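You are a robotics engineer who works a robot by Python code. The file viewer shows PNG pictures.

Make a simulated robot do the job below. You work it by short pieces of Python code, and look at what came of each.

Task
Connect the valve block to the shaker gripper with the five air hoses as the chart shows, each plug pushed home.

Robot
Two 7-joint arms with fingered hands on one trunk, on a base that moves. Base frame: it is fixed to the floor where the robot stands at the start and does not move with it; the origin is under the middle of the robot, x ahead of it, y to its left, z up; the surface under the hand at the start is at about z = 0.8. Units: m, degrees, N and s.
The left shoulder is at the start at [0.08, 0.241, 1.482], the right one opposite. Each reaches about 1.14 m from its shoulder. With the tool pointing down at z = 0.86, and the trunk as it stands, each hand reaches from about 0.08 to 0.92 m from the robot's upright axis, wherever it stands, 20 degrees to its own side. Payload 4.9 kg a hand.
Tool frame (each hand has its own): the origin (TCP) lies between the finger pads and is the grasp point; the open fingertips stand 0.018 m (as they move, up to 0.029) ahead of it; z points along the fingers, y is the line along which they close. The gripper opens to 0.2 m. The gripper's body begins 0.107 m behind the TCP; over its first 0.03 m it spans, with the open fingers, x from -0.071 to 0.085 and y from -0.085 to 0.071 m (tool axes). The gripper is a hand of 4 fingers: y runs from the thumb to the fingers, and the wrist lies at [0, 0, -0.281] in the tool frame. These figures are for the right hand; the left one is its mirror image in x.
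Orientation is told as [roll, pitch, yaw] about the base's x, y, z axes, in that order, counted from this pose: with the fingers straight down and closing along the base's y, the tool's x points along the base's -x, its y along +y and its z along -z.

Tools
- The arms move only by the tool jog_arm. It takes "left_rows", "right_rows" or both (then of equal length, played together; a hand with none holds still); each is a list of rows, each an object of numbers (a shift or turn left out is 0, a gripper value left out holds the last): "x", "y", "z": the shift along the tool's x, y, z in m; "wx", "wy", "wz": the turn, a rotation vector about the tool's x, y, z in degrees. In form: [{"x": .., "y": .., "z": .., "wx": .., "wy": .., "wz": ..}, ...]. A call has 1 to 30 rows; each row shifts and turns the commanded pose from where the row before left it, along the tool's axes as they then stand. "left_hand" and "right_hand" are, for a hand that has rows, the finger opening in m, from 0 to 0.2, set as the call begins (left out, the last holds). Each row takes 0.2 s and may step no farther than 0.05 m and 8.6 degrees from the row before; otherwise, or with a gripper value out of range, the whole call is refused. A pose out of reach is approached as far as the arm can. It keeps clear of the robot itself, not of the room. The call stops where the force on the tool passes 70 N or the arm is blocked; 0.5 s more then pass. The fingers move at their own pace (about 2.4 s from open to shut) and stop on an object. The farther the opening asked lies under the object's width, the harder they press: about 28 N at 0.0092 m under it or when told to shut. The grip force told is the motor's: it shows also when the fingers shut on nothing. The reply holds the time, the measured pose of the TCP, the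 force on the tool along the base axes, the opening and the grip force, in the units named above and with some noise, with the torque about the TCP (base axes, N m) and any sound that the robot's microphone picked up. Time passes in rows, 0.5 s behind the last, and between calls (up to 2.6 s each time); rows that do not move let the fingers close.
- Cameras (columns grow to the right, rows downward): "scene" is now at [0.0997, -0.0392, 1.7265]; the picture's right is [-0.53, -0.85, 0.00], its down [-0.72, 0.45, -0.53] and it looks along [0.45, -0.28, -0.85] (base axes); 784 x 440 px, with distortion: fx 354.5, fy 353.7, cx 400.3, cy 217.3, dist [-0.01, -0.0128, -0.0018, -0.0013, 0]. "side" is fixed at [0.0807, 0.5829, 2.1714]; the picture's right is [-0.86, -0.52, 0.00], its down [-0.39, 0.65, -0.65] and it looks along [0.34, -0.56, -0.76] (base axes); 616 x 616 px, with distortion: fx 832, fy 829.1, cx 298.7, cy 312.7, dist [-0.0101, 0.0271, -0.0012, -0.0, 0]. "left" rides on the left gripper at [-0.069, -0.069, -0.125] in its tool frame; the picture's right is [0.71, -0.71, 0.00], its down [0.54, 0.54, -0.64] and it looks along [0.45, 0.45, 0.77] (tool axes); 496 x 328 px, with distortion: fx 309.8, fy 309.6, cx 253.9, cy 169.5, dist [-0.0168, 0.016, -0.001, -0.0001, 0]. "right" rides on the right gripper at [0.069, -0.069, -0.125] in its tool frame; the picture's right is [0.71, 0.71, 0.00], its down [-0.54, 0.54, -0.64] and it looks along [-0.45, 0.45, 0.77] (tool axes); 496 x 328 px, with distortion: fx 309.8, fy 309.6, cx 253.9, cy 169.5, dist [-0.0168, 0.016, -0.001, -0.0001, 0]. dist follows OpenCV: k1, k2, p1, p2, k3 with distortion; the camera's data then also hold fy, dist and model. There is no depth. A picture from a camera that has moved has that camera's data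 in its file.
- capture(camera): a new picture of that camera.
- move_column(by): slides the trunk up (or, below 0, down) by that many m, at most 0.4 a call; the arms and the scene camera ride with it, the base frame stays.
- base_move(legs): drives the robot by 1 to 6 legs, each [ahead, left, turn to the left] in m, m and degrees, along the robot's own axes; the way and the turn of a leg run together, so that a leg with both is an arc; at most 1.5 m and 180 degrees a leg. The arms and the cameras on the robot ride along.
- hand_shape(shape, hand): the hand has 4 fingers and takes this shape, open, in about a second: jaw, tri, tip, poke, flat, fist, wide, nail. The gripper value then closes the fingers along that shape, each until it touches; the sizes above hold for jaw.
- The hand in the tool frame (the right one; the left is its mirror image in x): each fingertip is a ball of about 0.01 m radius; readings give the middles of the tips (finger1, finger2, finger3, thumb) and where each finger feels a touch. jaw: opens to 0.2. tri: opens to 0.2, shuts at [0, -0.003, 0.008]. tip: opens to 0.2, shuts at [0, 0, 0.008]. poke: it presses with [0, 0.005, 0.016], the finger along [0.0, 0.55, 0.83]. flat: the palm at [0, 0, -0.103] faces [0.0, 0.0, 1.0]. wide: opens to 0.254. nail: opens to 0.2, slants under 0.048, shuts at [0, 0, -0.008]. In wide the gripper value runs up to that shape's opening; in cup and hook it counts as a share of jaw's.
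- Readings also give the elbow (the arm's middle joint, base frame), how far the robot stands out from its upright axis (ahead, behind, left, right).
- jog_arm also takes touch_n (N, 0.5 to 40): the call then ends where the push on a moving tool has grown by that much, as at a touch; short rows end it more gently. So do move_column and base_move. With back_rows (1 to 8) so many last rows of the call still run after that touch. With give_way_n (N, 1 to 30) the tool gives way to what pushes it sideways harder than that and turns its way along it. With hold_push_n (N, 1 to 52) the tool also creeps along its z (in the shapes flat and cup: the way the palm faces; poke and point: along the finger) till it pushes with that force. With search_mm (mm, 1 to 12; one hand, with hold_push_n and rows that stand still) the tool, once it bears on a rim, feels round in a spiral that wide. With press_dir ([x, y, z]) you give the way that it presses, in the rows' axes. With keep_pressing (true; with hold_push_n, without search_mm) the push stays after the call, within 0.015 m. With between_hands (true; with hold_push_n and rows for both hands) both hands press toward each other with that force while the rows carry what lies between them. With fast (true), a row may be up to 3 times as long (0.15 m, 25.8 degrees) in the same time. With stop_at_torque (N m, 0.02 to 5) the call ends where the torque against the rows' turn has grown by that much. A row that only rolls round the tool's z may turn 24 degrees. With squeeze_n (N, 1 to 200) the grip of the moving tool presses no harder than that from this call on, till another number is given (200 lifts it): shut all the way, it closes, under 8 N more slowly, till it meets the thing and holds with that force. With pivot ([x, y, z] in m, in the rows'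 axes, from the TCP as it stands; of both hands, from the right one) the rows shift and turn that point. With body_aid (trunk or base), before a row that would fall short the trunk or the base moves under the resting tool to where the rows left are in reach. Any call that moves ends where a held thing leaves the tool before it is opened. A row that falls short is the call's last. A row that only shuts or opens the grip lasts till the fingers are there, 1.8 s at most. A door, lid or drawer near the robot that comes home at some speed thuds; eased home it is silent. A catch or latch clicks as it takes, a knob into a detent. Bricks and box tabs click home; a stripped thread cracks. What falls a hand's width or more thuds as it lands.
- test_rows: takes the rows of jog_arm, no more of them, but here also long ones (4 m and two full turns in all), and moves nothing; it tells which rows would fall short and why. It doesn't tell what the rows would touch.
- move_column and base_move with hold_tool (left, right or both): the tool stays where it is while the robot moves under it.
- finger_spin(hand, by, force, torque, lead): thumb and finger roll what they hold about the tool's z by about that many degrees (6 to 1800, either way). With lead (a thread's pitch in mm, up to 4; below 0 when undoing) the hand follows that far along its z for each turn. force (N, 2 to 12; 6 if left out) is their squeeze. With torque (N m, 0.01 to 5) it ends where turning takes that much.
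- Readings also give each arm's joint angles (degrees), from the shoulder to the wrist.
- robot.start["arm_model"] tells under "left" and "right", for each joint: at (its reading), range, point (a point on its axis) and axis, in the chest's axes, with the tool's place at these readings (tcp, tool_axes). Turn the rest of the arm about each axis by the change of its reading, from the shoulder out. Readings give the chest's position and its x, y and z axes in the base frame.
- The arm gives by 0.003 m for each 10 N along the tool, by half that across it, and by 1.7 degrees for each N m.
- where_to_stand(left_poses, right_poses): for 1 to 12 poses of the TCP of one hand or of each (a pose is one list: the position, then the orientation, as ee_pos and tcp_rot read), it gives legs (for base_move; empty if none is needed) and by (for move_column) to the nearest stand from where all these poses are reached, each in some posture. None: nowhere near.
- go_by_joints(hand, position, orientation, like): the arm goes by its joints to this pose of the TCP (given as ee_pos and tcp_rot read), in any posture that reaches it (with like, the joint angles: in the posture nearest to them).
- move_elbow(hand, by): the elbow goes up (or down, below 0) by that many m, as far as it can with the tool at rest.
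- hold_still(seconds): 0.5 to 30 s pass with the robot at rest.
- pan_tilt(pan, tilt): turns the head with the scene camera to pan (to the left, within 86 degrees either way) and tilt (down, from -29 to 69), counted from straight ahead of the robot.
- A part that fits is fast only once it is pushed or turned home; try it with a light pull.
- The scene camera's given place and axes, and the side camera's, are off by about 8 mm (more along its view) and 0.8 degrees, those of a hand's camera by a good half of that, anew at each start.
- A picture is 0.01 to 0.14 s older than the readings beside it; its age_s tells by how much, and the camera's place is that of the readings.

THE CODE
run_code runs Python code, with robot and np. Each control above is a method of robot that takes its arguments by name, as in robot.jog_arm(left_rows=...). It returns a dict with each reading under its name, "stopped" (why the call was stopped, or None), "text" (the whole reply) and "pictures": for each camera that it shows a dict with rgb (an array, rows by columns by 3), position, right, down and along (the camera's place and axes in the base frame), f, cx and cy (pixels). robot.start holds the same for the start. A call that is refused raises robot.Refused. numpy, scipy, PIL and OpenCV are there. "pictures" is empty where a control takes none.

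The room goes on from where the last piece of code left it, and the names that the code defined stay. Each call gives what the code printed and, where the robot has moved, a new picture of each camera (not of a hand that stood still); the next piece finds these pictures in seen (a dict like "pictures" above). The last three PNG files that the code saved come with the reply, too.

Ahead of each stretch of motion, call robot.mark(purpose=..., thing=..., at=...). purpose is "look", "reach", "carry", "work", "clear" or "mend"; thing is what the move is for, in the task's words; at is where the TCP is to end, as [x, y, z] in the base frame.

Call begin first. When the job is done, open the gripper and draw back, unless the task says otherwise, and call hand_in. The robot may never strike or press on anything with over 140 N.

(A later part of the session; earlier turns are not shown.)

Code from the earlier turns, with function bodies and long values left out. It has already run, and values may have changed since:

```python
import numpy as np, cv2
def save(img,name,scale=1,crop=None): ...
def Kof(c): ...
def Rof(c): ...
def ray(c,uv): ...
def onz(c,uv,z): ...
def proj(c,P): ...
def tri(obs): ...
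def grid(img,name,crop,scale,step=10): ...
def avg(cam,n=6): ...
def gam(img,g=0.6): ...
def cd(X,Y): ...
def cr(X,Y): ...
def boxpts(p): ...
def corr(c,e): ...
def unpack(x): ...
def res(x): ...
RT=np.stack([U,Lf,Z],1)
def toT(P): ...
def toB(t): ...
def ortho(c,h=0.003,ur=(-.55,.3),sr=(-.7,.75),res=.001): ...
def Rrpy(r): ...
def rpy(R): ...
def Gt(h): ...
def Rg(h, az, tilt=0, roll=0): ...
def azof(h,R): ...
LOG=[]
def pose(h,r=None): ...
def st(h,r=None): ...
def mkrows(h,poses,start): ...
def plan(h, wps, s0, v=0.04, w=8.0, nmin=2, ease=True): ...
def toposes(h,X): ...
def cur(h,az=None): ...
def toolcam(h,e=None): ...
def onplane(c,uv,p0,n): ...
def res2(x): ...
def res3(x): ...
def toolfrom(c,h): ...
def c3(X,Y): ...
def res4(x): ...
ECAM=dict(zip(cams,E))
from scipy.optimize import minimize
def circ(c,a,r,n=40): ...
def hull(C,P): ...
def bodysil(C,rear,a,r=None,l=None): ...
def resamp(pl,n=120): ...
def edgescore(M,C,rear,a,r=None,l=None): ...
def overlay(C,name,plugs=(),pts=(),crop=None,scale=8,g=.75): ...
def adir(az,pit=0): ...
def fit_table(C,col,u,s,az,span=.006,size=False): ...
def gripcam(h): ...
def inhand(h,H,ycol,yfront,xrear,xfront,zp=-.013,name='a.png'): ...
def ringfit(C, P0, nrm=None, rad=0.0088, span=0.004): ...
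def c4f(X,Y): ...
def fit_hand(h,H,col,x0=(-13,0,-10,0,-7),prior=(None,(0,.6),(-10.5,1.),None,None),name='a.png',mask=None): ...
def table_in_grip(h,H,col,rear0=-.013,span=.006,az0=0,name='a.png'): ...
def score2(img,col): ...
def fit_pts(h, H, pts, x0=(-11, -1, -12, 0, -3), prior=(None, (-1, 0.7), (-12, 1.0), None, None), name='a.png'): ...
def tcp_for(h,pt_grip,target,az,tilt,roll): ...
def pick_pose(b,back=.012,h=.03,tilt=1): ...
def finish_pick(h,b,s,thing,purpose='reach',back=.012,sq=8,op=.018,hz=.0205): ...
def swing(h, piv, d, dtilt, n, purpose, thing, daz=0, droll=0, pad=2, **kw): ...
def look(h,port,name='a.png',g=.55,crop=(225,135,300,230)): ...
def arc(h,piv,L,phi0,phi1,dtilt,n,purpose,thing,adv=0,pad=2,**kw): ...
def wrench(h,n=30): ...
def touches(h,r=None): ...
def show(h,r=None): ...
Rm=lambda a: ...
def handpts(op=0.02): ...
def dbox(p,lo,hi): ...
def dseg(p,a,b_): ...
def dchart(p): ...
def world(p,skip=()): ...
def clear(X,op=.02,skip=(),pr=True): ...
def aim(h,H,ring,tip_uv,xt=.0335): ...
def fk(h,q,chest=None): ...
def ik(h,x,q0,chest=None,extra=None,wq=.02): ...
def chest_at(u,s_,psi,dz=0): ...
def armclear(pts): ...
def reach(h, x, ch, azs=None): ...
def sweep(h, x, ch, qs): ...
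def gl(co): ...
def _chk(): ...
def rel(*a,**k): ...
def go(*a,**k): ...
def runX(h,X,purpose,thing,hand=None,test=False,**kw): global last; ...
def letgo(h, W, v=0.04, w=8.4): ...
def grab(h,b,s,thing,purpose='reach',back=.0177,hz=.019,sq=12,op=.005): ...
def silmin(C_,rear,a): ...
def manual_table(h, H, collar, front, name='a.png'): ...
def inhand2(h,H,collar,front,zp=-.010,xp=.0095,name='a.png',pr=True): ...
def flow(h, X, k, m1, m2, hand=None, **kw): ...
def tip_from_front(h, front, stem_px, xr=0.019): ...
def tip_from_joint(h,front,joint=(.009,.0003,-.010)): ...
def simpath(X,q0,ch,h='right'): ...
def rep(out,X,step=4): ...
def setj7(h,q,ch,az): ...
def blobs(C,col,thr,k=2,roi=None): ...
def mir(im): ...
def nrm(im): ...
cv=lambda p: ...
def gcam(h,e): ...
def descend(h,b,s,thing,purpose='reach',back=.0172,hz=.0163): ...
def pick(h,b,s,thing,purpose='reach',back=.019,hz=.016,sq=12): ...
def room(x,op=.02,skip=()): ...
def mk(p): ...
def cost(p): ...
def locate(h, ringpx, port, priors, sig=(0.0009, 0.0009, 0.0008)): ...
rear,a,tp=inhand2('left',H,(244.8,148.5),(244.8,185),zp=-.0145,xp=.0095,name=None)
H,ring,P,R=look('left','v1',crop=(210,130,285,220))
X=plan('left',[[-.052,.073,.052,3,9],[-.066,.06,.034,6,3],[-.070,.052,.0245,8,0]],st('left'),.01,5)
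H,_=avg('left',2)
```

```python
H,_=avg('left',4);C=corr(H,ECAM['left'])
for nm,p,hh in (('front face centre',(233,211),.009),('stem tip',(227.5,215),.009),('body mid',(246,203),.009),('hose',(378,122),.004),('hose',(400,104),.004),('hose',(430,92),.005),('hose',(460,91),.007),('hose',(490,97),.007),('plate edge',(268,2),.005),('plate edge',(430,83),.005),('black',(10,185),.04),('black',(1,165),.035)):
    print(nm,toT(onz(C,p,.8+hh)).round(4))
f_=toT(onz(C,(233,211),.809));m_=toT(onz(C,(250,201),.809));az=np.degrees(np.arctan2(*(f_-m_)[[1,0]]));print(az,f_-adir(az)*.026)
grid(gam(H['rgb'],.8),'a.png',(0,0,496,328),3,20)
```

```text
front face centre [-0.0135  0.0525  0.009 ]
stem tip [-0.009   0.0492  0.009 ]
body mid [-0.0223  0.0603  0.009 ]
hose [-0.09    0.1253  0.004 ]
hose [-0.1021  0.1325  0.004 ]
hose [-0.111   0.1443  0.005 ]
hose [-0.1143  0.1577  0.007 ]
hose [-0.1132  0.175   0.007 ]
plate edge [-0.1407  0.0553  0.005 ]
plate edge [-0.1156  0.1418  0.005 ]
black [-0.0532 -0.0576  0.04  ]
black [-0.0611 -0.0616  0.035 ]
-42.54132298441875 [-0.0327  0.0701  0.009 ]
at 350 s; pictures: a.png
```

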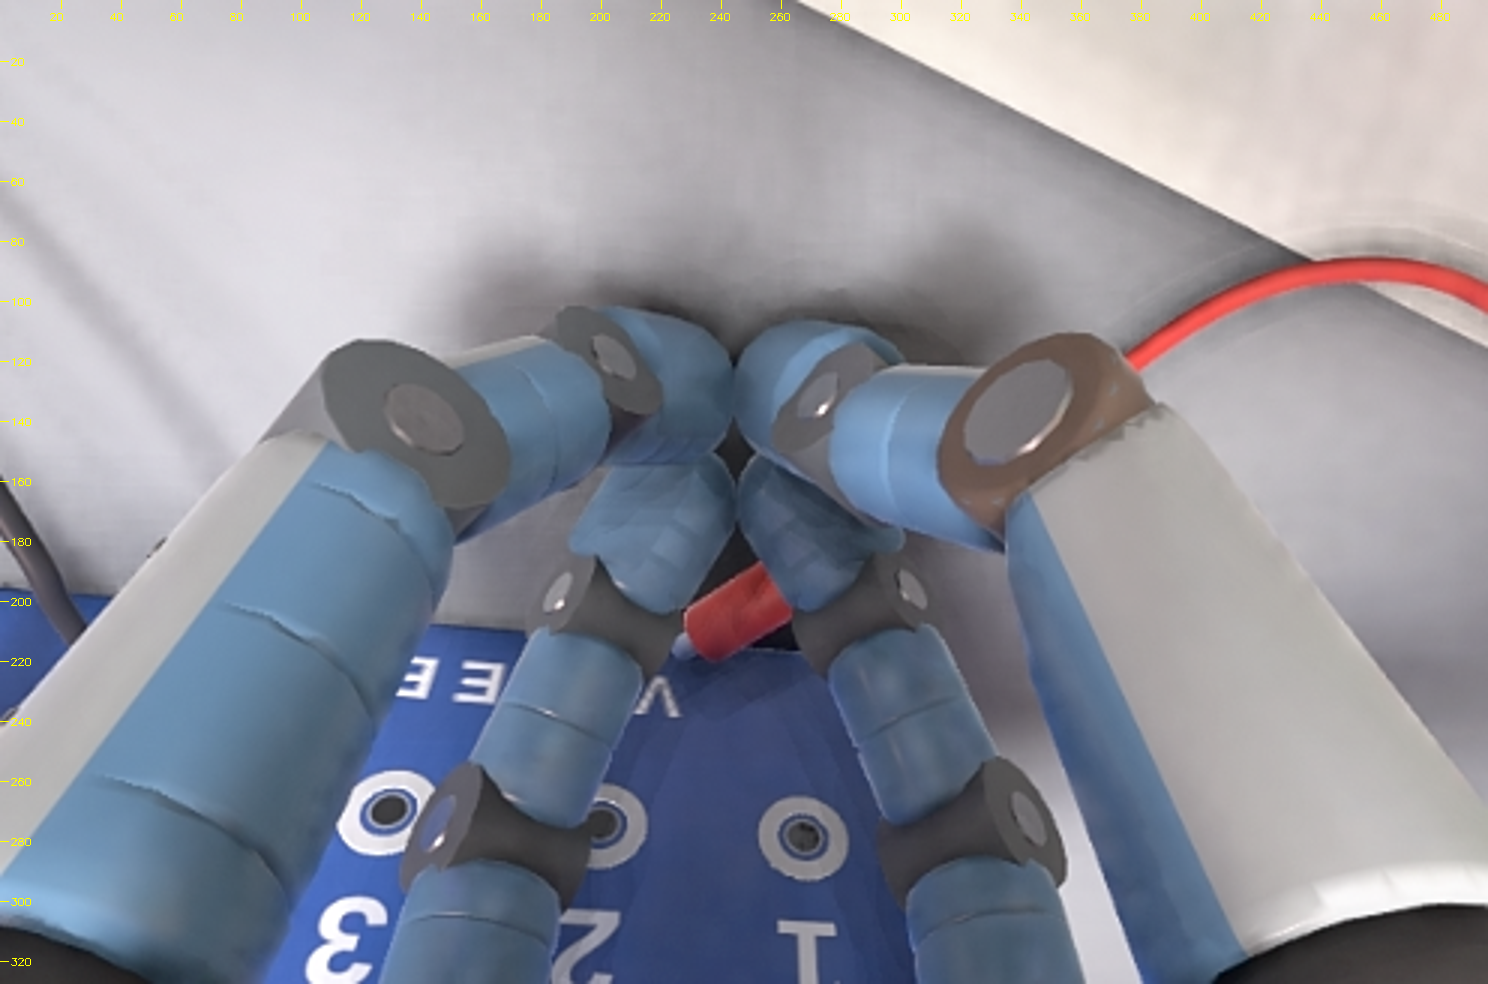

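```python
s0=st('left')
def mk(p): return [[p[0],p[1],p[2],-15,0],[p[3],p[4],p[5],-42,0],[p[6],p[7],.045,-66,0],[-.079,.114,.03,-74,0]]
def cost(p):
    X=plan('left',mk(p/1e3),s0,.008,4,ease=False);return -min(room(x) for x in X)*1e3
p0=np.array([-70,45,45,-72,45,60,-80,80.]);o=minimize(cost,p0,method='Nelder-Mead',options=dict(maxfev=150,initial_simplex=np.vstack([p0,p0+5*np.eye(8)])));print(o.x.round(0),-o.fun)
WD=mk(o.x/1e3);X=plan('left',WD,s0,.016,7);print(len(X));clear(X,.008)
X2=plan('left',[[-.074,.16,.021,-80],[-.058,.21,.021,-86]],np.array([-.079,.114,.021,-74,0,0]),.01,5);clear(X2,.008)
for x in ([-.056,.165,.02,-85,0,0],[-.05,.17,.02,-100,0,0],[-.06,.165,.02,-70,0,0]): print(room(x))
```

```text
[-73.  38.  53. -70.  29.  70. -84.  80.] 11.12698903480153
16
{'valve': (np.float64(11.0), 'FLmiddle', 8), 'chart': (np.float64(17.2), 'cam', 4), 'table': (np.float64(11.4), 'RRdistal', 0), 'v4': (np.float64(38.5), 'FRmiddle', 4)}
{'valve': (np.float64(13.6), 'FLmiddle', 2), 'chart': (np.float64(-5.0), 'RRmiddle', 6), 'table': (np.float64(4.0), 'FLdistal', 0)}
0.006178620866176271
0.011862055525627517
0.007310663256120757
at 350 s; pictures: none, as the robot has not moved
```

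```python
def mk(p):
    t=p[0];return np.array([-.033-.737*t,.070+.676*t,.021,p[1]*1e3,0,0]),[[p[2],p[3],.021,p[4]*1e3],[p[5],p[6],.021,p[7]*1e3],[-.025,.235,.021,-85]]
def cost(p):
    a_,W=mk(p/1e3);X=np.vstack([a_,plan('left',W,a_,.008,4,ease=False)]);return -min(room(x) for x in X)*1e3
res=[]
for p0 in ([55,-70,-62,135,-68,-42,170,-65],[45,-20,-52,120,-25,-35,160,-45]):
    p0=np.array(p0,float);o=minimize(cost,p0,method='Nelder-Mead',options=dict(maxfev=220,initial_simplex=np.vstack([p0,p0+6*np.eye(8)])));print(o.x.round(0),-o.fun);res.append(o.x)
```

```text
[ 67. -81. -84. 137. -75. -35. 170. -49.] 18.108960304790255
[ 50. -14. -47. 116. -26. -25. 151. -58.] 14.009185972374008
at 350 s; pictures: none, as the robot has not moved
```

```python
X=plan('left',[[-.068,.07,.031,2],[-.069,.104,.029,-14]],st('left'),.016,7);clear(X,.008)
r=runX('left',X,'mend','red hose')
H,_=avg('left',3);C=corr(H,ECAM['left']);P,R=toolfrom(H,'left')
overlay(C,'a.png',pts=[toB([-.033-.737*t,.070+.676*t,.004]) for t in (0,.02,.035,.05,.065,.08)]+[np.r_[P[:2],.804]],crop=(150,40,390,240),scale=5)
```

```text
{'valve': (np.float64(9.6), 'FRmiddle', 0), 'chart': (np.float64(17.6), 'cam', 5), 'table': (np.float64(9.9), 'RRdistal', 0)}
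left T [ -0.0699   0.1046   0.0284 -13.9997  -0.      -0.2828] F(T) [-0.1  0.2 -0.6]  M [-0.03 -0.02  0.  ] open 0.0057 grip 0.1
  j [35.8, 69.4, -115.7, 83.2, 70.4, -63.2, 7.0] elbow [-0.255  0.421  0.509] stopped None t 351.9 
  tips [[-10.3, -9.9, -9.1], [9.5, -9.8, -7.9], [10.0, 9.8, -9.2], [-10.3, 9.7, -8.8]]
  touch [None, None, None, None]
at 352 s; pictures: scene, left, side, a.png
```

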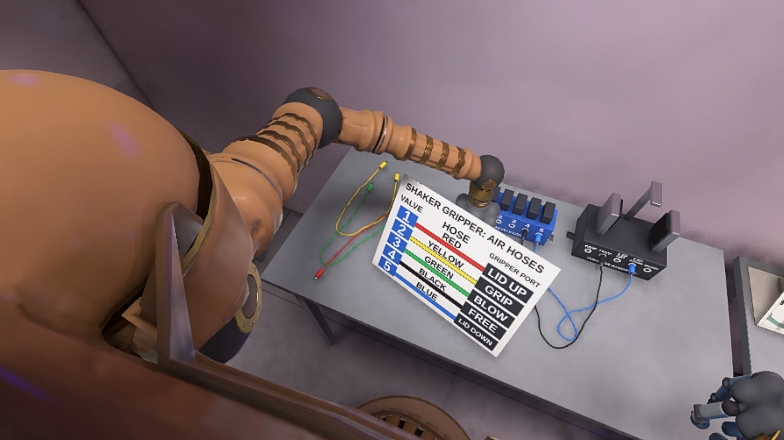

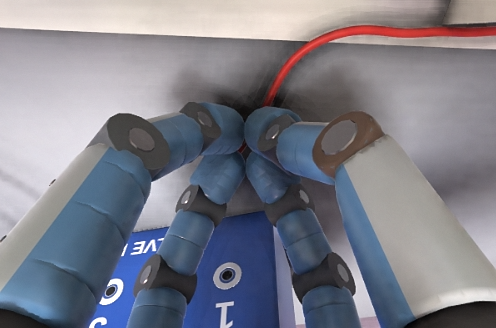

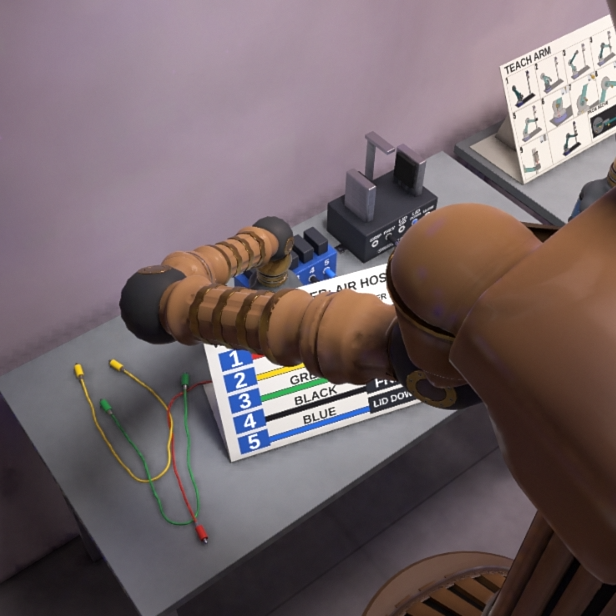

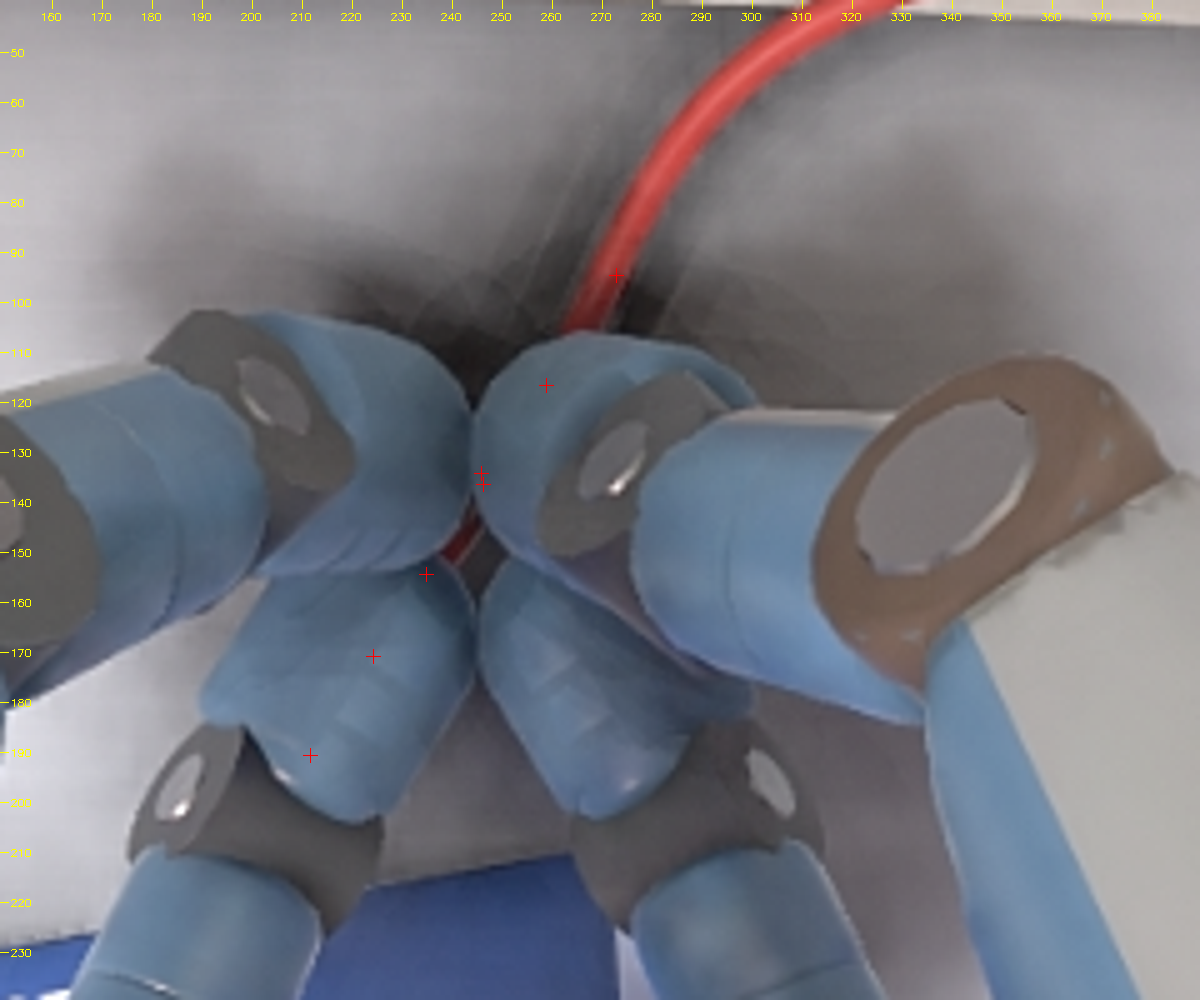

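```python
import time, inspect
from PIL import Image
cs,_=avg('side',6); sc,_=avg('scene',4); Hl,_=avg('left',4)
Image.fromarray(np.uint8(np.clip(cs['rgb'],0,255))).resize((1232,1232),Image.LANCZOS).save('a.png')
Image.fromarray(np.uint8(np.clip(sc['rgb'],0,255))).resize((1568,880),Image.LANCZOS).save('b.png')
Image.fromarray(np.uint8(np.clip(Hl['rgb'],0,255))).resize((992,656),Image.LANCZOS).save('c.png')
show('left')
```

```text
left T [ -0.0699   0.1046   0.0284 -13.9997  -0.      -0.2828] F(T) [-0.1  0.2 -0.6]  M [-0.03 -0.02  0.  ] open 0.0057 grip 0.1
  j [35.8, 69.4, -115.7, 83.2, 70.4, -63.2, 7.0] elbow [-0.255  0.421  0.509] stopped None t 351.9 
  tips [[-10.3, -9.9, -9.1], [9.5, -9.8, -7.9], [10.0, 9.8, -9.2], [-10.3, 9.7, -8.8]]
  touch [None, None, None, None]
at 352 s; pictures: a.png, b.png, c.png
```

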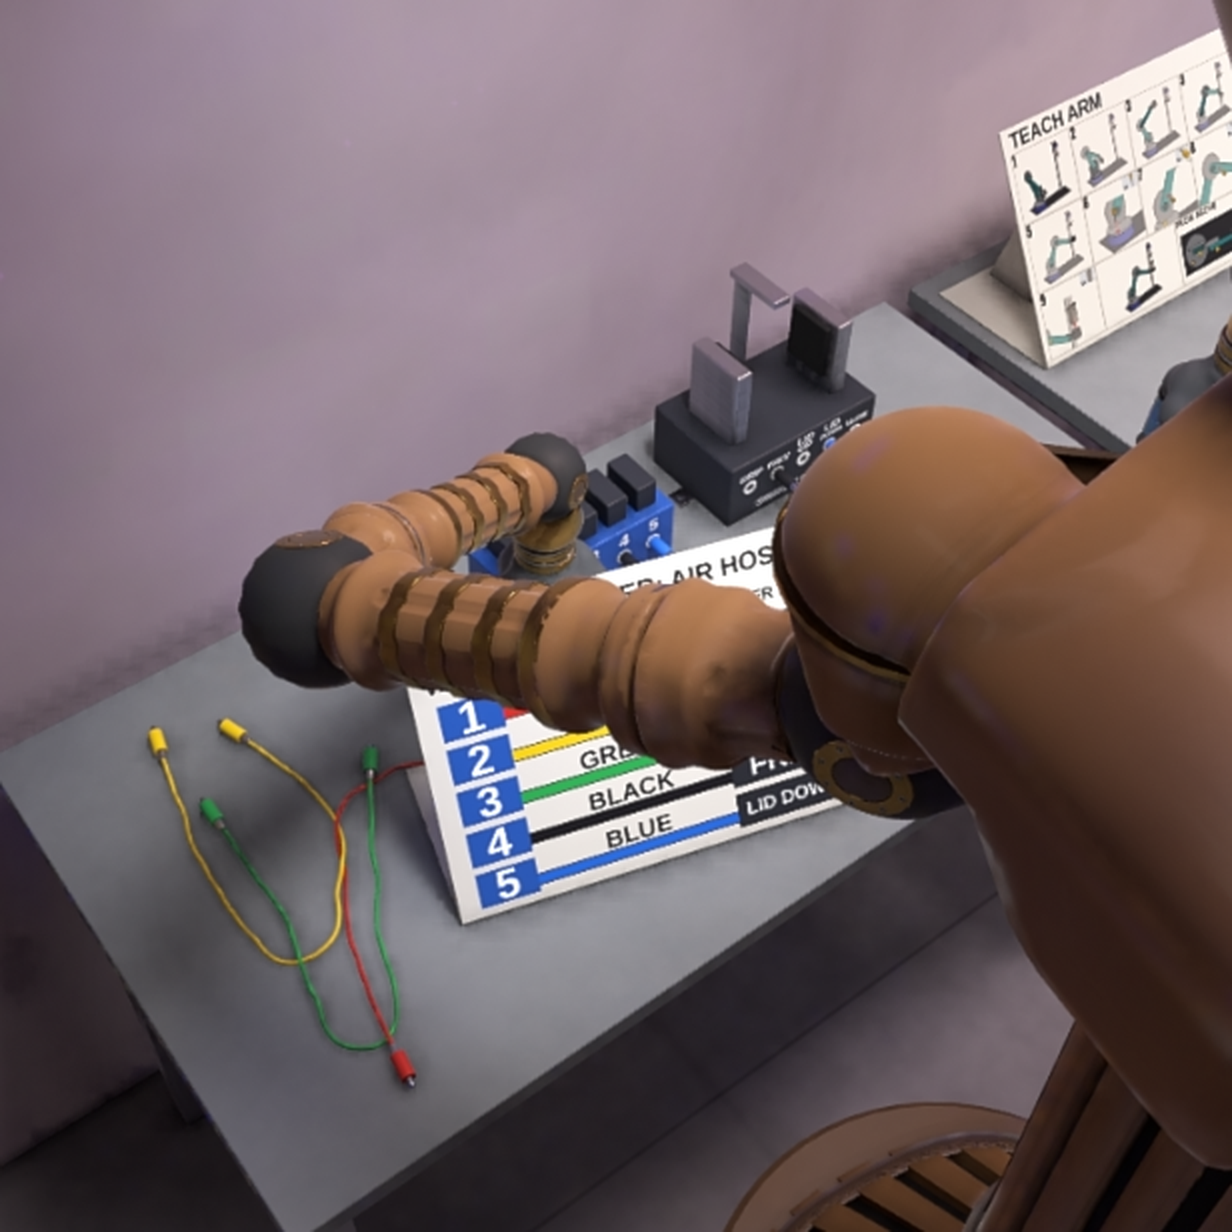

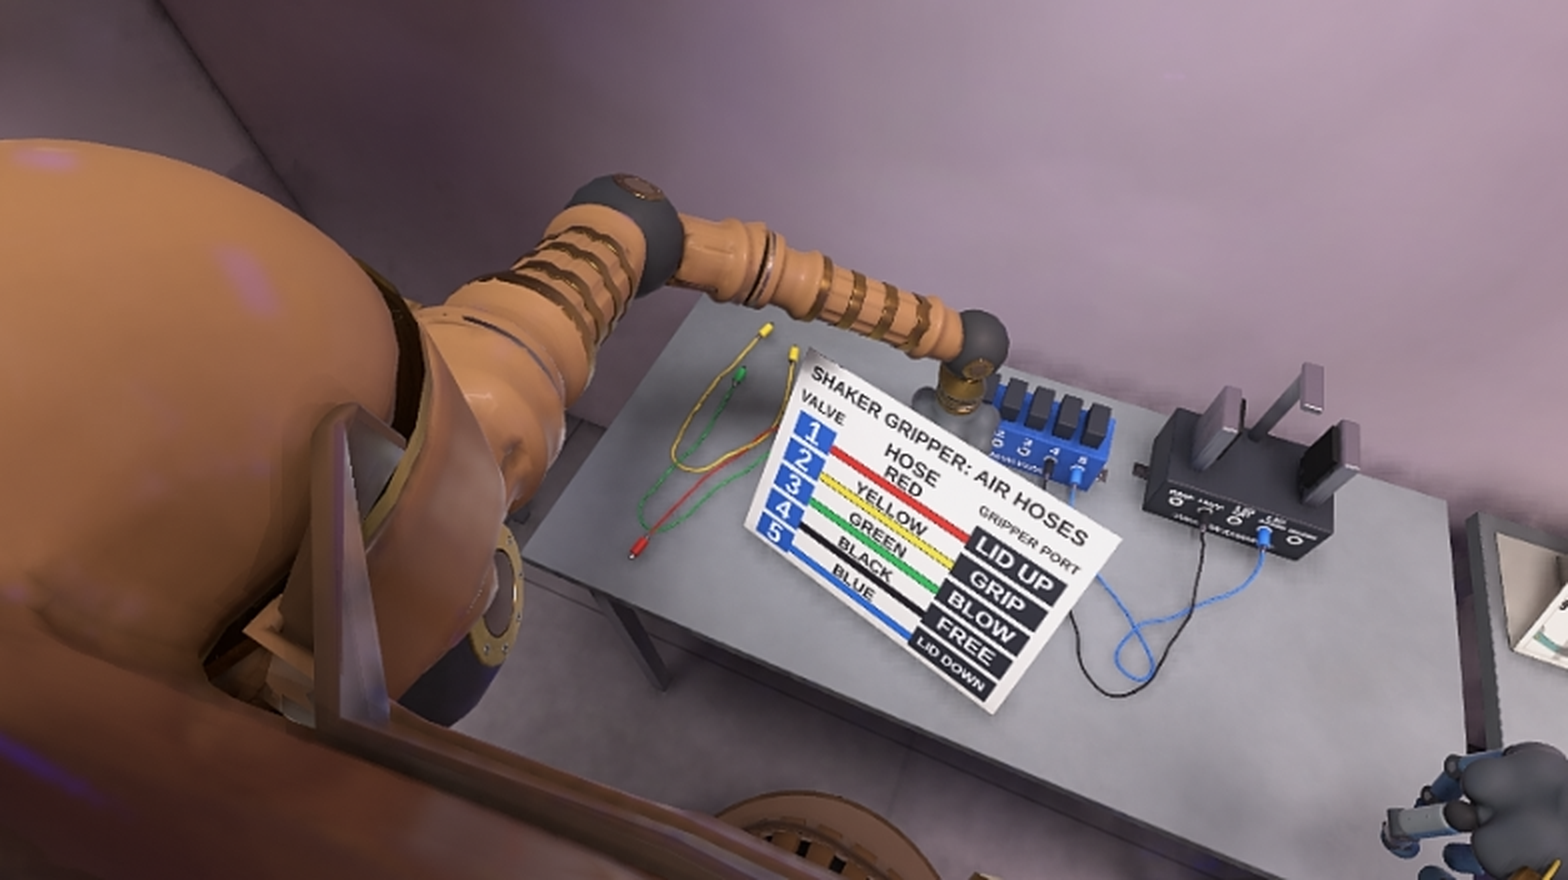

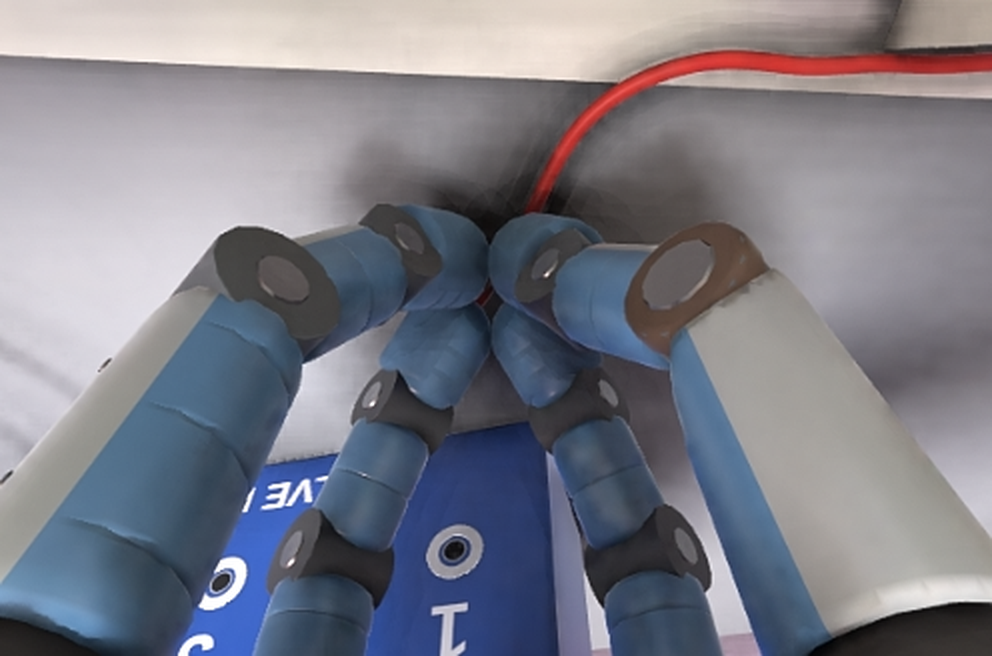

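```python
print(len(LOG))
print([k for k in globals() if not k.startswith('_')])
print(robot.start['text'][:3000])
for i,r in enumerate(LOG[:60]):
    for h in ['right','left']:
        if h+'_fingertips' in r:
            t=(np.array(r[h+'_fingertips'])*1000).round(0)
            if h=='right': print(i,r['time_s'],h,r.get(h+'_shape'),r[h+'_opening'],r[h+'_gripper_force'],t.tolist())
```

```text
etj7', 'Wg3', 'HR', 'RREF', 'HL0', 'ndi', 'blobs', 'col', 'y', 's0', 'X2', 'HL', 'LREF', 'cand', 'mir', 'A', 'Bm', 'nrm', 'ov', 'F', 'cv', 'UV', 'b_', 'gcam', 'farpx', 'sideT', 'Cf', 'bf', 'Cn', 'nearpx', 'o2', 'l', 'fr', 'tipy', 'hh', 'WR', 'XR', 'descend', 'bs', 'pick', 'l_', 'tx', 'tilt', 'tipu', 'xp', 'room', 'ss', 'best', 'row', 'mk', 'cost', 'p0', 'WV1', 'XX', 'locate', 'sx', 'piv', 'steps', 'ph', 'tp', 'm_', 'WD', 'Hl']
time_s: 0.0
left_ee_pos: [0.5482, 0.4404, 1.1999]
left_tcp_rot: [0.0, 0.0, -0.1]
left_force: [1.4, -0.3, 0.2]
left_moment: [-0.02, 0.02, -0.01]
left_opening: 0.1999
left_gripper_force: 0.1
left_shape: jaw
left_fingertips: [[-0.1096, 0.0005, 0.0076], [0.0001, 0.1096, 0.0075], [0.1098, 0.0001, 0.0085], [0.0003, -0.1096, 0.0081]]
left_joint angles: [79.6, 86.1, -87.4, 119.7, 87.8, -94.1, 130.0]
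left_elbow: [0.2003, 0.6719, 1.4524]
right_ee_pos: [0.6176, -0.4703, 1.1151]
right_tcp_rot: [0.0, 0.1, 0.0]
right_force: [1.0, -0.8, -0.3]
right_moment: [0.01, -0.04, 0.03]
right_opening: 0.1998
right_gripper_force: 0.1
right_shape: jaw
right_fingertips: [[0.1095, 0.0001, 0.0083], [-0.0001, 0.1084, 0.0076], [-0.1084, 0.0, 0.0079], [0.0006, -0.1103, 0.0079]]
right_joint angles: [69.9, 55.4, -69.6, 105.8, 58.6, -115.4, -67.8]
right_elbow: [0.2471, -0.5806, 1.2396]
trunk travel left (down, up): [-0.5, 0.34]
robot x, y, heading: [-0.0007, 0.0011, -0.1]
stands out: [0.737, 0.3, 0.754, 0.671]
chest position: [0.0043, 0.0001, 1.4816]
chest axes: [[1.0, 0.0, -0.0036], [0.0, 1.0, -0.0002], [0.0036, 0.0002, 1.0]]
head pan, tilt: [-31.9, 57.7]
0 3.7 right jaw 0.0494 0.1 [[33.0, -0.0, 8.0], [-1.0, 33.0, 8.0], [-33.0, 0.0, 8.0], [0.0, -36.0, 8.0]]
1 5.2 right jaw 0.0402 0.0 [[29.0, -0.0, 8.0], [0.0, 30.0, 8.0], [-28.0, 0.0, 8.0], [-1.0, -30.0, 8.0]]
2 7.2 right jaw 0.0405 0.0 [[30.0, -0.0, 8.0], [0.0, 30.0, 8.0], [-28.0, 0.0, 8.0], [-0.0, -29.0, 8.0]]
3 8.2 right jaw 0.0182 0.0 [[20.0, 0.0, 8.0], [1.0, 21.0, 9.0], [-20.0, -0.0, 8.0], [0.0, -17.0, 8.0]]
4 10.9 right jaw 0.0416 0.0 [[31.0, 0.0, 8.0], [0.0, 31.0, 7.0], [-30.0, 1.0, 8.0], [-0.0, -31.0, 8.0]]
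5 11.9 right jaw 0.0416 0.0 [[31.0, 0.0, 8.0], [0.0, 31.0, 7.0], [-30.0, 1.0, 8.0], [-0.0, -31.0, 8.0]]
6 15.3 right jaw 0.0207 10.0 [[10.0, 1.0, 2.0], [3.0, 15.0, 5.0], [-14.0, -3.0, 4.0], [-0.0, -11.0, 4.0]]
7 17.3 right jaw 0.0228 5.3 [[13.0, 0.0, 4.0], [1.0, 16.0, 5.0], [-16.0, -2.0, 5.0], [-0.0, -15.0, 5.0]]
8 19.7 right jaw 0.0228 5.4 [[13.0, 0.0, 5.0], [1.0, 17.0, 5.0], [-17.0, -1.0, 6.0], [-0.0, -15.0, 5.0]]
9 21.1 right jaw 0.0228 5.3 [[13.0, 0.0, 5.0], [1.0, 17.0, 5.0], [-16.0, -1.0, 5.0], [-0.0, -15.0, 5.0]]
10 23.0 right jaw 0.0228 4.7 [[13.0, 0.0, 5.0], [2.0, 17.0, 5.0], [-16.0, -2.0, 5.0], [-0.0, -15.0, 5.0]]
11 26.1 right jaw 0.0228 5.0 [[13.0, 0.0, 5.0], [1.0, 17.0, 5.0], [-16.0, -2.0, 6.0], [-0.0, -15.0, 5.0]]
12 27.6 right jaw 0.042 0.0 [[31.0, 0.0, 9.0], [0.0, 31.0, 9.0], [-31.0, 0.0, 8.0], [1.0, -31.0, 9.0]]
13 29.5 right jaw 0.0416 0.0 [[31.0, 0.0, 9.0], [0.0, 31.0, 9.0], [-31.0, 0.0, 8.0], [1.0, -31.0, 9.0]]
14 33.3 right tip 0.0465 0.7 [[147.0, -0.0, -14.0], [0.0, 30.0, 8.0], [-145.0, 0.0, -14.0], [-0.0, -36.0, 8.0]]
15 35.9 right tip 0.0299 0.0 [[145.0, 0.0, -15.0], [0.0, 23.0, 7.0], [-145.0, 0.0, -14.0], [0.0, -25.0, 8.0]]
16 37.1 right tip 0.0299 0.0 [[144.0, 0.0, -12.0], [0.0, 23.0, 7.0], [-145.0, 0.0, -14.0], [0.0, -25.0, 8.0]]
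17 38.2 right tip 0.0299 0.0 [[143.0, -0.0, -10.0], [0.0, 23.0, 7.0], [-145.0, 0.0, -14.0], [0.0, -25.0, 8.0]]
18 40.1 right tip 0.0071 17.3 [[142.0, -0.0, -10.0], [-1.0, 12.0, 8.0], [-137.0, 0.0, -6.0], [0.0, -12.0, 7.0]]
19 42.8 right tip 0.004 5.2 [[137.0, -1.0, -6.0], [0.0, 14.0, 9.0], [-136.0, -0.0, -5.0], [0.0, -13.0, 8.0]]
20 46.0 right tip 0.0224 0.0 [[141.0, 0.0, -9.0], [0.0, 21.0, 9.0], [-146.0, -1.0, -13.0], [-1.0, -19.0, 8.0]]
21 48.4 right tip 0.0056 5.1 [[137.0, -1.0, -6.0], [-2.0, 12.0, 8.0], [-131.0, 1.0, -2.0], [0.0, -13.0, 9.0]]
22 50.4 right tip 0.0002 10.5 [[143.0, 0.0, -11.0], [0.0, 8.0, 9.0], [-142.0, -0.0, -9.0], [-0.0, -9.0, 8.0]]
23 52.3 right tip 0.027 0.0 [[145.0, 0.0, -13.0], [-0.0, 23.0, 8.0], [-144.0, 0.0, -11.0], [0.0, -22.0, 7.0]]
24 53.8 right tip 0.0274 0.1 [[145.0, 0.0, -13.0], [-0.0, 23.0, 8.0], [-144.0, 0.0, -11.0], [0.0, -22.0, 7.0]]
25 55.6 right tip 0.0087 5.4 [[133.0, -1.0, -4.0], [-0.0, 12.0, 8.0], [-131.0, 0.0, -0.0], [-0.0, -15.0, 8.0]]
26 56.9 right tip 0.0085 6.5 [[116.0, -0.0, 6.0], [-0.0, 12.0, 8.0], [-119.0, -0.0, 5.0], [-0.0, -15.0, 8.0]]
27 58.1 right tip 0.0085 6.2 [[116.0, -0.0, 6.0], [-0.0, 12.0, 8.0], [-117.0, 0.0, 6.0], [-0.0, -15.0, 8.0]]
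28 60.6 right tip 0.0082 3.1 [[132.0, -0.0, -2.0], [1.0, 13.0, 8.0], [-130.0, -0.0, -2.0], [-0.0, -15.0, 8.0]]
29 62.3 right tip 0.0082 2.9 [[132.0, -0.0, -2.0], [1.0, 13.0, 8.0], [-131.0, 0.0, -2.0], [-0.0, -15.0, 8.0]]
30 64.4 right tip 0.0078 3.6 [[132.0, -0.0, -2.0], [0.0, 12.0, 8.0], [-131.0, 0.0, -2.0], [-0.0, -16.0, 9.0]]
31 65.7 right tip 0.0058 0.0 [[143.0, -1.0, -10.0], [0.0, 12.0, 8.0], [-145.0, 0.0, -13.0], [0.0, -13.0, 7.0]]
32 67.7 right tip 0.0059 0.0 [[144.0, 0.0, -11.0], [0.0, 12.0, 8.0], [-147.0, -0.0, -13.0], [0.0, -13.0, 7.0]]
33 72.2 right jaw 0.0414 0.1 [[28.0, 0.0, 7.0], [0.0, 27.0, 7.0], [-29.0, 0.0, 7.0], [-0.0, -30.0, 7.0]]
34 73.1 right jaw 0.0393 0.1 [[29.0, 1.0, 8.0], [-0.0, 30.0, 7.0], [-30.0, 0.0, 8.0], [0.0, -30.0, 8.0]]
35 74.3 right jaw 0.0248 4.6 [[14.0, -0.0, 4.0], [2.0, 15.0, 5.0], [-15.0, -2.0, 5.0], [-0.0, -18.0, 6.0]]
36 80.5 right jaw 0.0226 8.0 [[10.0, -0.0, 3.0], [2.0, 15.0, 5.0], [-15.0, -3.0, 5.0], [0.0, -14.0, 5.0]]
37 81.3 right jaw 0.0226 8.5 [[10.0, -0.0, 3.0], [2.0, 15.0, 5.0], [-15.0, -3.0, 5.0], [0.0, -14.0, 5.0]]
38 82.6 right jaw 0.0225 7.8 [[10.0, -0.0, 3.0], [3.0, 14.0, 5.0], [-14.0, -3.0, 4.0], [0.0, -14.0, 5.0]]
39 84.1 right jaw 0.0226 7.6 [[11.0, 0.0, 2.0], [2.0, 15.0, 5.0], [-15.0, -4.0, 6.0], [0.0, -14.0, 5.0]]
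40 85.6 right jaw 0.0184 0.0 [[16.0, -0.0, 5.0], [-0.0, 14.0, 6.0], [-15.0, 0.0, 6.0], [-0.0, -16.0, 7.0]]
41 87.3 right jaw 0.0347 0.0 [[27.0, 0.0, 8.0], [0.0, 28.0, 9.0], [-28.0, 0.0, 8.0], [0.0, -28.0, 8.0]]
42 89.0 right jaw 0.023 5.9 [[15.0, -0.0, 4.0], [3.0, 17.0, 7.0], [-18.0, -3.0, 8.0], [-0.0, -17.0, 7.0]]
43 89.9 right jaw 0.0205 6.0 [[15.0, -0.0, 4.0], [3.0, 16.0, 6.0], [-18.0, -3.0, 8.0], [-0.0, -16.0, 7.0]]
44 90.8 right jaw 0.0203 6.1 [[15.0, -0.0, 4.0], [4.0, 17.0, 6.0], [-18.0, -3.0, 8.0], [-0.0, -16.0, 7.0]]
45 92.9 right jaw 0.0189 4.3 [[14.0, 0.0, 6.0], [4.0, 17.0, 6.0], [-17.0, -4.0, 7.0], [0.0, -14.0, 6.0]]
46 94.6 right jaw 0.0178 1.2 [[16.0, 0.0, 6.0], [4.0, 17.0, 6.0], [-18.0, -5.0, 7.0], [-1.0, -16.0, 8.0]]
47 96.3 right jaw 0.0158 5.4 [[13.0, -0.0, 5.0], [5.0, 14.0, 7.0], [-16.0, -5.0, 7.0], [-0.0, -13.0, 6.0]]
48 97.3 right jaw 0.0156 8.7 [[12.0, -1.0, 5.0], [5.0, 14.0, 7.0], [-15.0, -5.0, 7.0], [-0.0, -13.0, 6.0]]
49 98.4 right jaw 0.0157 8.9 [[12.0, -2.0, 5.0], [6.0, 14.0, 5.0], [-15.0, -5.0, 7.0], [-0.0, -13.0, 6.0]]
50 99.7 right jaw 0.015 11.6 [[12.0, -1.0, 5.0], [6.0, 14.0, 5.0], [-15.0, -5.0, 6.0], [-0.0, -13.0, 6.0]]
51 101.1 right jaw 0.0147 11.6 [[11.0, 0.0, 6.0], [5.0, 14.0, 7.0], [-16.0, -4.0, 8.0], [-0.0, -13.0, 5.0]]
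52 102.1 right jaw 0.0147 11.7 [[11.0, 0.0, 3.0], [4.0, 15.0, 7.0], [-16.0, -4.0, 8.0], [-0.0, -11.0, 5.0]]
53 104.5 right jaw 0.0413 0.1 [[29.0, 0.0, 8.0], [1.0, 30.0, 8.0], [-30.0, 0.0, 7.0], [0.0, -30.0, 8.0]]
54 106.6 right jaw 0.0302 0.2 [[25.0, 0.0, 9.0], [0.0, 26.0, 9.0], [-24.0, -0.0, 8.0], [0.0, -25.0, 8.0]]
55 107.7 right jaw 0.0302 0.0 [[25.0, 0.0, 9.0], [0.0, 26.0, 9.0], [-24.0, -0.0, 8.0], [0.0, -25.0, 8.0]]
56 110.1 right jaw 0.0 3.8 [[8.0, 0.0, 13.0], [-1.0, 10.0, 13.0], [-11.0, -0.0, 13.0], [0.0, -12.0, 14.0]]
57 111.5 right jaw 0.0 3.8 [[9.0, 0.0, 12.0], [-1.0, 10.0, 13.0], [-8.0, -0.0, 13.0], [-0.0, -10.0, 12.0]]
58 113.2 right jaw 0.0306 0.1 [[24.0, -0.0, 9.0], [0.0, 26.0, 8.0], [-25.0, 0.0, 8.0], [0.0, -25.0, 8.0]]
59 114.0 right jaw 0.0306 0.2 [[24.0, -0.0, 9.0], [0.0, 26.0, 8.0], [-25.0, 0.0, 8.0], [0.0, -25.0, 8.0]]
at 352 s; pictures: none, as the robot has not moved
```

```python
for i,r in enumerate(LOG):
    if i<76 or i>150: continue
    h='right'
    s=st(h,r);F=np.array(r[h+'_force'])@RT
    t=(np.array(r[h+'_fingertips'])@Gt(h)*1000).round(0).astype(int).tolist()
    print(i,r['time_s'],'h%.1f az%.0f ti%.0f'%(s[2]*1e3,s[3],s[4]),'Fz%.1f'%F[2],'op',r[h+'_opening'],'g',r[h+'_gripper_force'],t,''.join('-' if x is None else 'T' for x in touches(h,r)),r.get('heard',''))
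```

```text
ti5 Fz0.5 op 0.0 g 14.8 [[-2, 5, -11], [10, 8, -7], [9, -7, -8], [-4, -6, -10]] ---- 
81 148.5 h64.1 az-0 ti5 Fz-0.1 op 0.0 g 15.0 [[-2, 5, -11], [10, 9, -9], [9, -7, -8], [-4, -6, -10]] ---- 
82 154.7 h96.9 az163 ti0 Fz-0.7 op 0.024 g 0.0 [[-15, 15, -9], [15, 15, -8], [16, -16, -7], [-16, -16, -8]] ---- 
83 157.0 h98.4 az162 ti0 Fz-0.1 op 0.024 g 0.1 [[-15, 15, -9], [15, 15, -8], [16, -16, -7], [-16, -16, -8]] ---- 
84 158.4 h28.5 az169 ti0 Fz-0.1 op 0.024 g 0.1 [[-15, 15, -9], [15, 15, -8], [16, -16, -7], [-16, -16, -8]] ---- 
85 159.1 h19.3 az169 ti0 Fz0.7 op 0.0241 g 0.0 [[-15, 15, -9], [15, 15, -8], [16, -16, -7], [-16, -16, -8]] T--T 
86 160.6 h24.0 az169 ti0 Fz8.4 op 0.0001 g 7.9 [[-4, 7, -12], [12, 11, -8], [11, -10, -8], [-5, -5, -11]] T--- 
87 162.0 h34.9 az166 ti0 Fz0.7 op 0.0001 g 8.0 [[-3, 6, -12], [11, 9, -9], [9, -8, -8], [-5, -5, -10]] ---- 
88 166.0 h59.2 az55 ti-0 Fz0.3 op 0.0001 g 8.2 [[-5, 7, -10], [10, 8, -6], [9, -8, -8], [-5, -5, -9]] ---- 
89 169.2 h43.6 az151 ti0 Fz0.3 op 0.0244 g 0.0 [[-15, 15, -7], [16, 16, -8], [15, -14, -8], [-16, -15, -8]] ---- 
90 170.5 h19.0 az152 ti0 Fz5.9 op 0.0249 g 0.1 [[-15, 15, -7], [16, 16, -8], [15, -14, -8], [-14, -15, -8]] TTTT 
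91 171.8 h17.1 az152 ti0 Fz2.0 op 0.0125 g 6.9 [[-7, 8, -6], [9, 10, -4], [8, -8, -6], [-8, -8, -6]] -T-- 
92 174.6 h35.8 az92 ti0 Fz-0.4 op 0.0071 g 4.6 [[-6, 8, -7], [9, 10, -6], [8, -6, -7], [-7, -7, -7]] ---- 
93 179.0 h64.5 az0 ti8 Fz0.8 op 0.005 g 0.1 [[-8, 9, -8], [10, 9, -8], [9, -9, -8], [-9, -10, -8]] ---- 
94 180.9 h38.4 az42 ti0 Fz-0.6 op 0.0218 g 0.1 [[-15, 15, -8], [15, 15, -8], [14, -15, -8], [-14, -14, -8]] ---- 
95 181.8 h20.6 az41 ti-0 Fz0.1 op 0.0219 g 0.1 [[-15, 15, -8], [15, 15, -8], [14, -15, -8], [-14, -14, -8]] ---- 
96 183.7 h21.1 az41 ti0 Fz0.1 op 0.0077 g 3.4 [[-9, 11, -8], [9, 11, -7], [6, -8, -7], [-8, -8, -7]] -TT- 
97 184.5 h21.1 az41 ti0 Fz1.1 op 0.0065 g 5.8 [[-8, 10, -8], [8, 9, -7], [6, -8, -7], [-9, -8, -8]] -TT- 
98 186.5 h41.5 az20 ti7 Fz0.0 op 0.007 g 4.9 [[-8, 10, -8], [8, 9, -7], [6, -8, -7], [-8, -8, -7]] -TT- 
99 188.4 h57.7 az6 ti13 Fz-0.6 op 0.007 g 5.0 [[-8, 10, -8], [8, 9, -7], [6, -8, -7], [-8, -8, -7]] -TT- 
100 189.4 h59.0 az6 ti13 Fz-0.2 op 0.007 g 6.6 [[-8, 10, -8], [8, 9, -7], [6, -8, -7], [-8, -8, -7]] -TT- 
101 190.8 h57.6 az6 ti13 Fz0.4 op 0.0055 g 11.8 [[-9, 8, -7], [7, 10, -7], [5, -8, -7], [-7, -8, -8]] -TT- 
102 191.9 h59.1 az6 ti13 Fz0.3 op 0.0056 g 15.3 [[-10, 7, -9], [6, 10, -7], [4, -7, -7], [-7, -8, -7]] -T-- 
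103 193.2 h58.7 az6 ti13 Fz-0.2 op 0.0055 g 18.3 [[-10, 6, -7], [5, 10, -7], [4, -7, -7], [-7, -8, -7]] -T-- snap
104 194.4 h59.3 az6 ti14 Fz-1.0 op 0.0055 g 18.1 [[-9, 6, -7], [7, 8, -7], [6, -8, -7], [-7, -6, -7]] ---- 
105 201.7 h50.7 az139 ti0 Fz-0.3 op 0.0266 g 0.0 [[-16, 16, -8], [16, 16, -8], [16, -17, -7], [-17, -16, -9]] ---- 
106 203.0 h19.2 az140 ti0 Fz1.5 op 0.0269 g 0.0 [[-16, 16, -8], [16, 16, -8], [16, -17, -7], [-17, -16, -9]] ---T 
107 204.5 h20.2 az140 ti0 Fz1.3 op 0.0076 g 0.1 [[-8, 8, -8], [8, 8, -8], [8, -8, -7], [-9, -9, -9]] --T- 
108 206.2 h23.7 az139 ti0 Fz10.3 op 0.0001 g 12.3 [[-6, 7, -13], [7, 6, -12], [7, -5, -12], [-7, -7, -13]] ---- 
109 211.9 h23.7 az140 ti0 Fz10.8 op 0.0001 g 11.7 [[-6, 7, -13], [7, 6, -12], [7, -5, -12], [-7, -7, -13]] ---- 
110 218.0 h21.1 az140 ti0 Fz0.0 op 0.0243 g 0.1 [[-15, 16, -8], [16, 16, -8], [15, -15, -9], [-16, -16, -8]] ---- 
111 219.1 h20.9 az147 ti0 Fz0.8 op 0.0243 g 0.1 [[-15, 16, -8], [16, 16, -8], [15, -15, -9], [-16, -16, -8]] ---- 
112 219.9 h19.2 az146 ti-0 Fz9.4 op 0.0247 g 0.1 [[-15, 16, -8], [15, 14, -8], [14, -16, -8], [-16, -16, -8]] -TTT 
113 221.2 h17.7 az147 ti-0 Fz7.0 op 0.0096 g 7.6 [[-8, 9, -8], [7, 8, -6], [7, -8, -6], [-9, -9, -7]] TTTT 
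114 221.9 h17.8 az147 ti-0 Fz7.1 op 0.0084 g 11.7 [[-7, 8, -8], [6, 8, -6], [5, -7, -6], [-9, -9, -7]] T--T 
115 224.9 h37.6 az95 ti6 Fz0.0 op 0.0056 g 11.5 [[-8, 8, -8], [6, 8, -6], [6, -7, -6], [-8, -8, -7]] ---- 
116 230.1 h57.1 az2 ti8 Fz-0.1 op 0.0056 g 11.5 [[-8, 8, -8], [5, 7, -6], [6, -7, -6], [-8, -8, -7]] ---- 
117 231.3 h65.0 az2 ti8 Fz0.8 op 0.0057 g 12.0 [[-8, 8, -8], [5, 7, -6], [6, -7, -6], [-8, -8, -7]] ---- 
118 233.5 h68.2 az2 ti8 Fz-0.2 op 0.0057 g 11.4 [[-8, 8, -8], [5, 7, -6], [6, -7, -6], [-8, -8, -7]] ---- 
119 234.9 h61.6 az2 ti8 Fz0.0 op 0.0057 g 14.8 [[-8, 8, -8], [5, 7, -6], [5, -6, -6], [-8, -8, -7]] ---- 
120 236.1 h62.4 az2 ti7 Fz-0.8 op 0.0054 g 18.3 [[-8, 8, -7], [4, 7, -5], [4, -6, -5], [-8, -8, -7]] ---- 
121 237.3 h62.7 az2 ti7 Fz1.2 op 0.0054 g 18.1 [[-8, 8, -7], [4, 7, -5], [4, -5, -4], [-8, -8, -7]] ---- snap
122 238.4 h62.9 az1 ti8 Fz0.2 op 0.0052 g 18.0 [[-7, 8, -8], [5, 6, -5], [4, -5, -5], [-7, -7, -7]] ---- 
123 243.1 h218.3 az-7 ti-0 Fz-0.7 op 0.0241 g 0.1 [[-16, 16, -7], [15, 15, -8], [16, -16, -9], [-16, -16, -8]] ---- 
124 245.6 h219.3 az-48 ti-0 Fz-0.4 op 0.0241 g 0.0 [[-16, 16, -7], [15, 15, -8], [16, -16, -9], [-16, -16, -8]] ---- 
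125 247.3 h219.4 az-48 ti-0 Fz-0.4 op 0.0241 g 0.1 [[-16, 16, -7], [15, 15, -8], [16, -16, -9], [-16, -16, -8]] ---- 
126 248.2 h219.4 az-48 ti-0 Fz-0.3 op 0.0241 g 0.1 [[-16, 16, -7], [15, 15, -8], [16, -16, -9], [-16, -16, -8]] ---- 
127 253.9 h219.6 az-48 ti-0 Fz0.1 op 0.0241 g 0.0 [[-16, 16, -7], [15, 15, -8], [16, -16, -9], [-16, -16, -8]] ---- 
128 255.1 h219.0 az-48 ti-0 Fz0.1 op 0.0241 g 0.2 [[-16, 16, -7], [15, 15, -8], [16, -16, -9], [-16, -16, -8]] ---- 
129 256.5 h219.4 az-48 ti-0 Fz-0.8 op 0.0241 g 0.1 [[-16, 16, -7], [15, 15, -8], [16, -16, -9], [-16, -16, -8]] ---- 
130 258.1 h219.7 az-48 ti-0 Fz1.0 op 0.0241 g 0.1 [[-16, 16, -7], [15, 15, -8], [16, -16, -9], [-16, -16, -8]] ---- 
131 259.5 h219.4 az-48 ti-0 Fz-0.7 op 0.0241 g 0.0 [[-16, 16, -7], [15, 15, -8], [16, -16, -9], [-16, -16, -8]] ---- 
132 260.7 h219.3 az-48 ti-0 Fz-0.4 op 0.0241 g 0.1 [[-16, 16, -7], [15, 15, -8], [16, -16, -9], [-16, -16, -8]] ---- 
133 262.9 h219.3 az-48 ti-0 Fz0.0 op 0.0241 g 0.1 [[-16, 16, -7], [15, 15, -8], [16, -16, -9], [-16, -16, -8]] ---- 
134 264.8 h219.3 az-48 ti-0 Fz-0.1 op 0.0241 g 0.1 [[-16, 16, -7], [15, 15, -8], [16, -16, -9], [-16, -16, -8]] ---- 
135 265.6 h219.4 az-48 ti-0 Fz0.1 op 0.0241 g 0.1 [[-16, 16, -7], [15, 15, -8], [16, -16, -9], [-16, -16, -8]] ---- 
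136 266.7 h219.2 az-48 ti-0 Fz-0.2 op 0.0241 g 0.0 [[-16, 16, -7], [15, 15, -8], [16, -16, -9], [-16, -16, -8]] ---- 
137 271.3 h219.1 az-48 ti-0 Fz-0.1 op 0.0241 g 0.2 [[-16, 16, -7], [15, 15, -8], [16, -16, -9], [-16, -16, -8]] ---- 
138 272.4 h218.9 az-48 ti-0 Fz0.6 op 0.0241 g 0.1 [[-16, 16, -7], [15, 15, -8], [16, -16, -9], [-16, -16, -8]] ---- 
139 273.1 h218.7 az-48 ti-0 Fz0.1 op 0.0241 g 0.0 [[-16, 16, -7], [15, 15, -8], [16, -16, -9], [-16, -16, -8]] ---- 
140 274.2 h218.9 az-48 ti-0 Fz-0.8 op 0.0241 g 0.0 [[-16, 16, -7], [15, 15, -8], [16, -16, -9], [-16, -16, -8]] ---- 
141 277.5 h219.1 az-48 ti-0 Fz-0.5 op 0.0241 g 0.0 [[-16, 16, -7], [15, 15, -8], [16, -16, -9], [-16, -16, -8]] ---- 
142 279.3 h219.7 az-48 ti-0 Fz-0.3 op 0.0241 g 0.0 [[-16, 16, -7], [15, 15, -8], [16, -16, -9], [-16, -16, -8]] ---- 
143 287.5 h219.2 az-48 ti-0 Fz-0.6 op 0.0241 g 0.1 [[-16, 16, -7], [15, 15, -8], [16, -16, -9], [-16, -16, -8]] ---- 
144 288.8 h219.2 az-48 ti-0 Fz-0.3 op 0.0241 g 0.1 [[-16, 16, -7], [15, 15, -8], [16, -16, -9], [-16, -16, -8]] ---- 
145 290.0 h219.4 az-48 ti-0 Fz-0.4 op 0.0241 g 0.1 [[-16, 16, -7], [15, 15, -8], [16, -16, -9], [-16, -16, -8]] ---- 
146 291.3 h219.5 az-48 ti-0 Fz0.4 op 0.0241 g 0.1 [[-16, 16, -7], [15, 15, -8], [16, -16, -9], [-16, -16, -8]] ---- 
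147 292.3 h219.5 az-48 ti-0 Fz0.7 op 0.0241 g 0.1 [[-16, 16, -7], [15, 15, -8], [16, -16, -9], [-16, -16, -8]] ---- 
148 293.0 h219.4 az-48 ti-0 Fz-0.1 op 0.0241 g 0.0 [[-16, 16, -7], [15, 15, -8], [16, -16, -9], [-16, -16, -8]] ---- 
149 294.1 h219.5 az-48 ti-0 Fz0.7 op 0.0241 g 0.2 [[-16, 16, -7], [15, 15, -8], [16, -16, -9], [-16, -16, -8]] ---- 
150 296.0 h218.4 az-48 ti-0 Fz-0.9 op 0.0241 g 0.0 [[-16, 16, -7], [15, 15, -8], [16, -16, -9], [-16, -16, -8]] ----
at 352 s; pictures: none, as the robot has not moved
```

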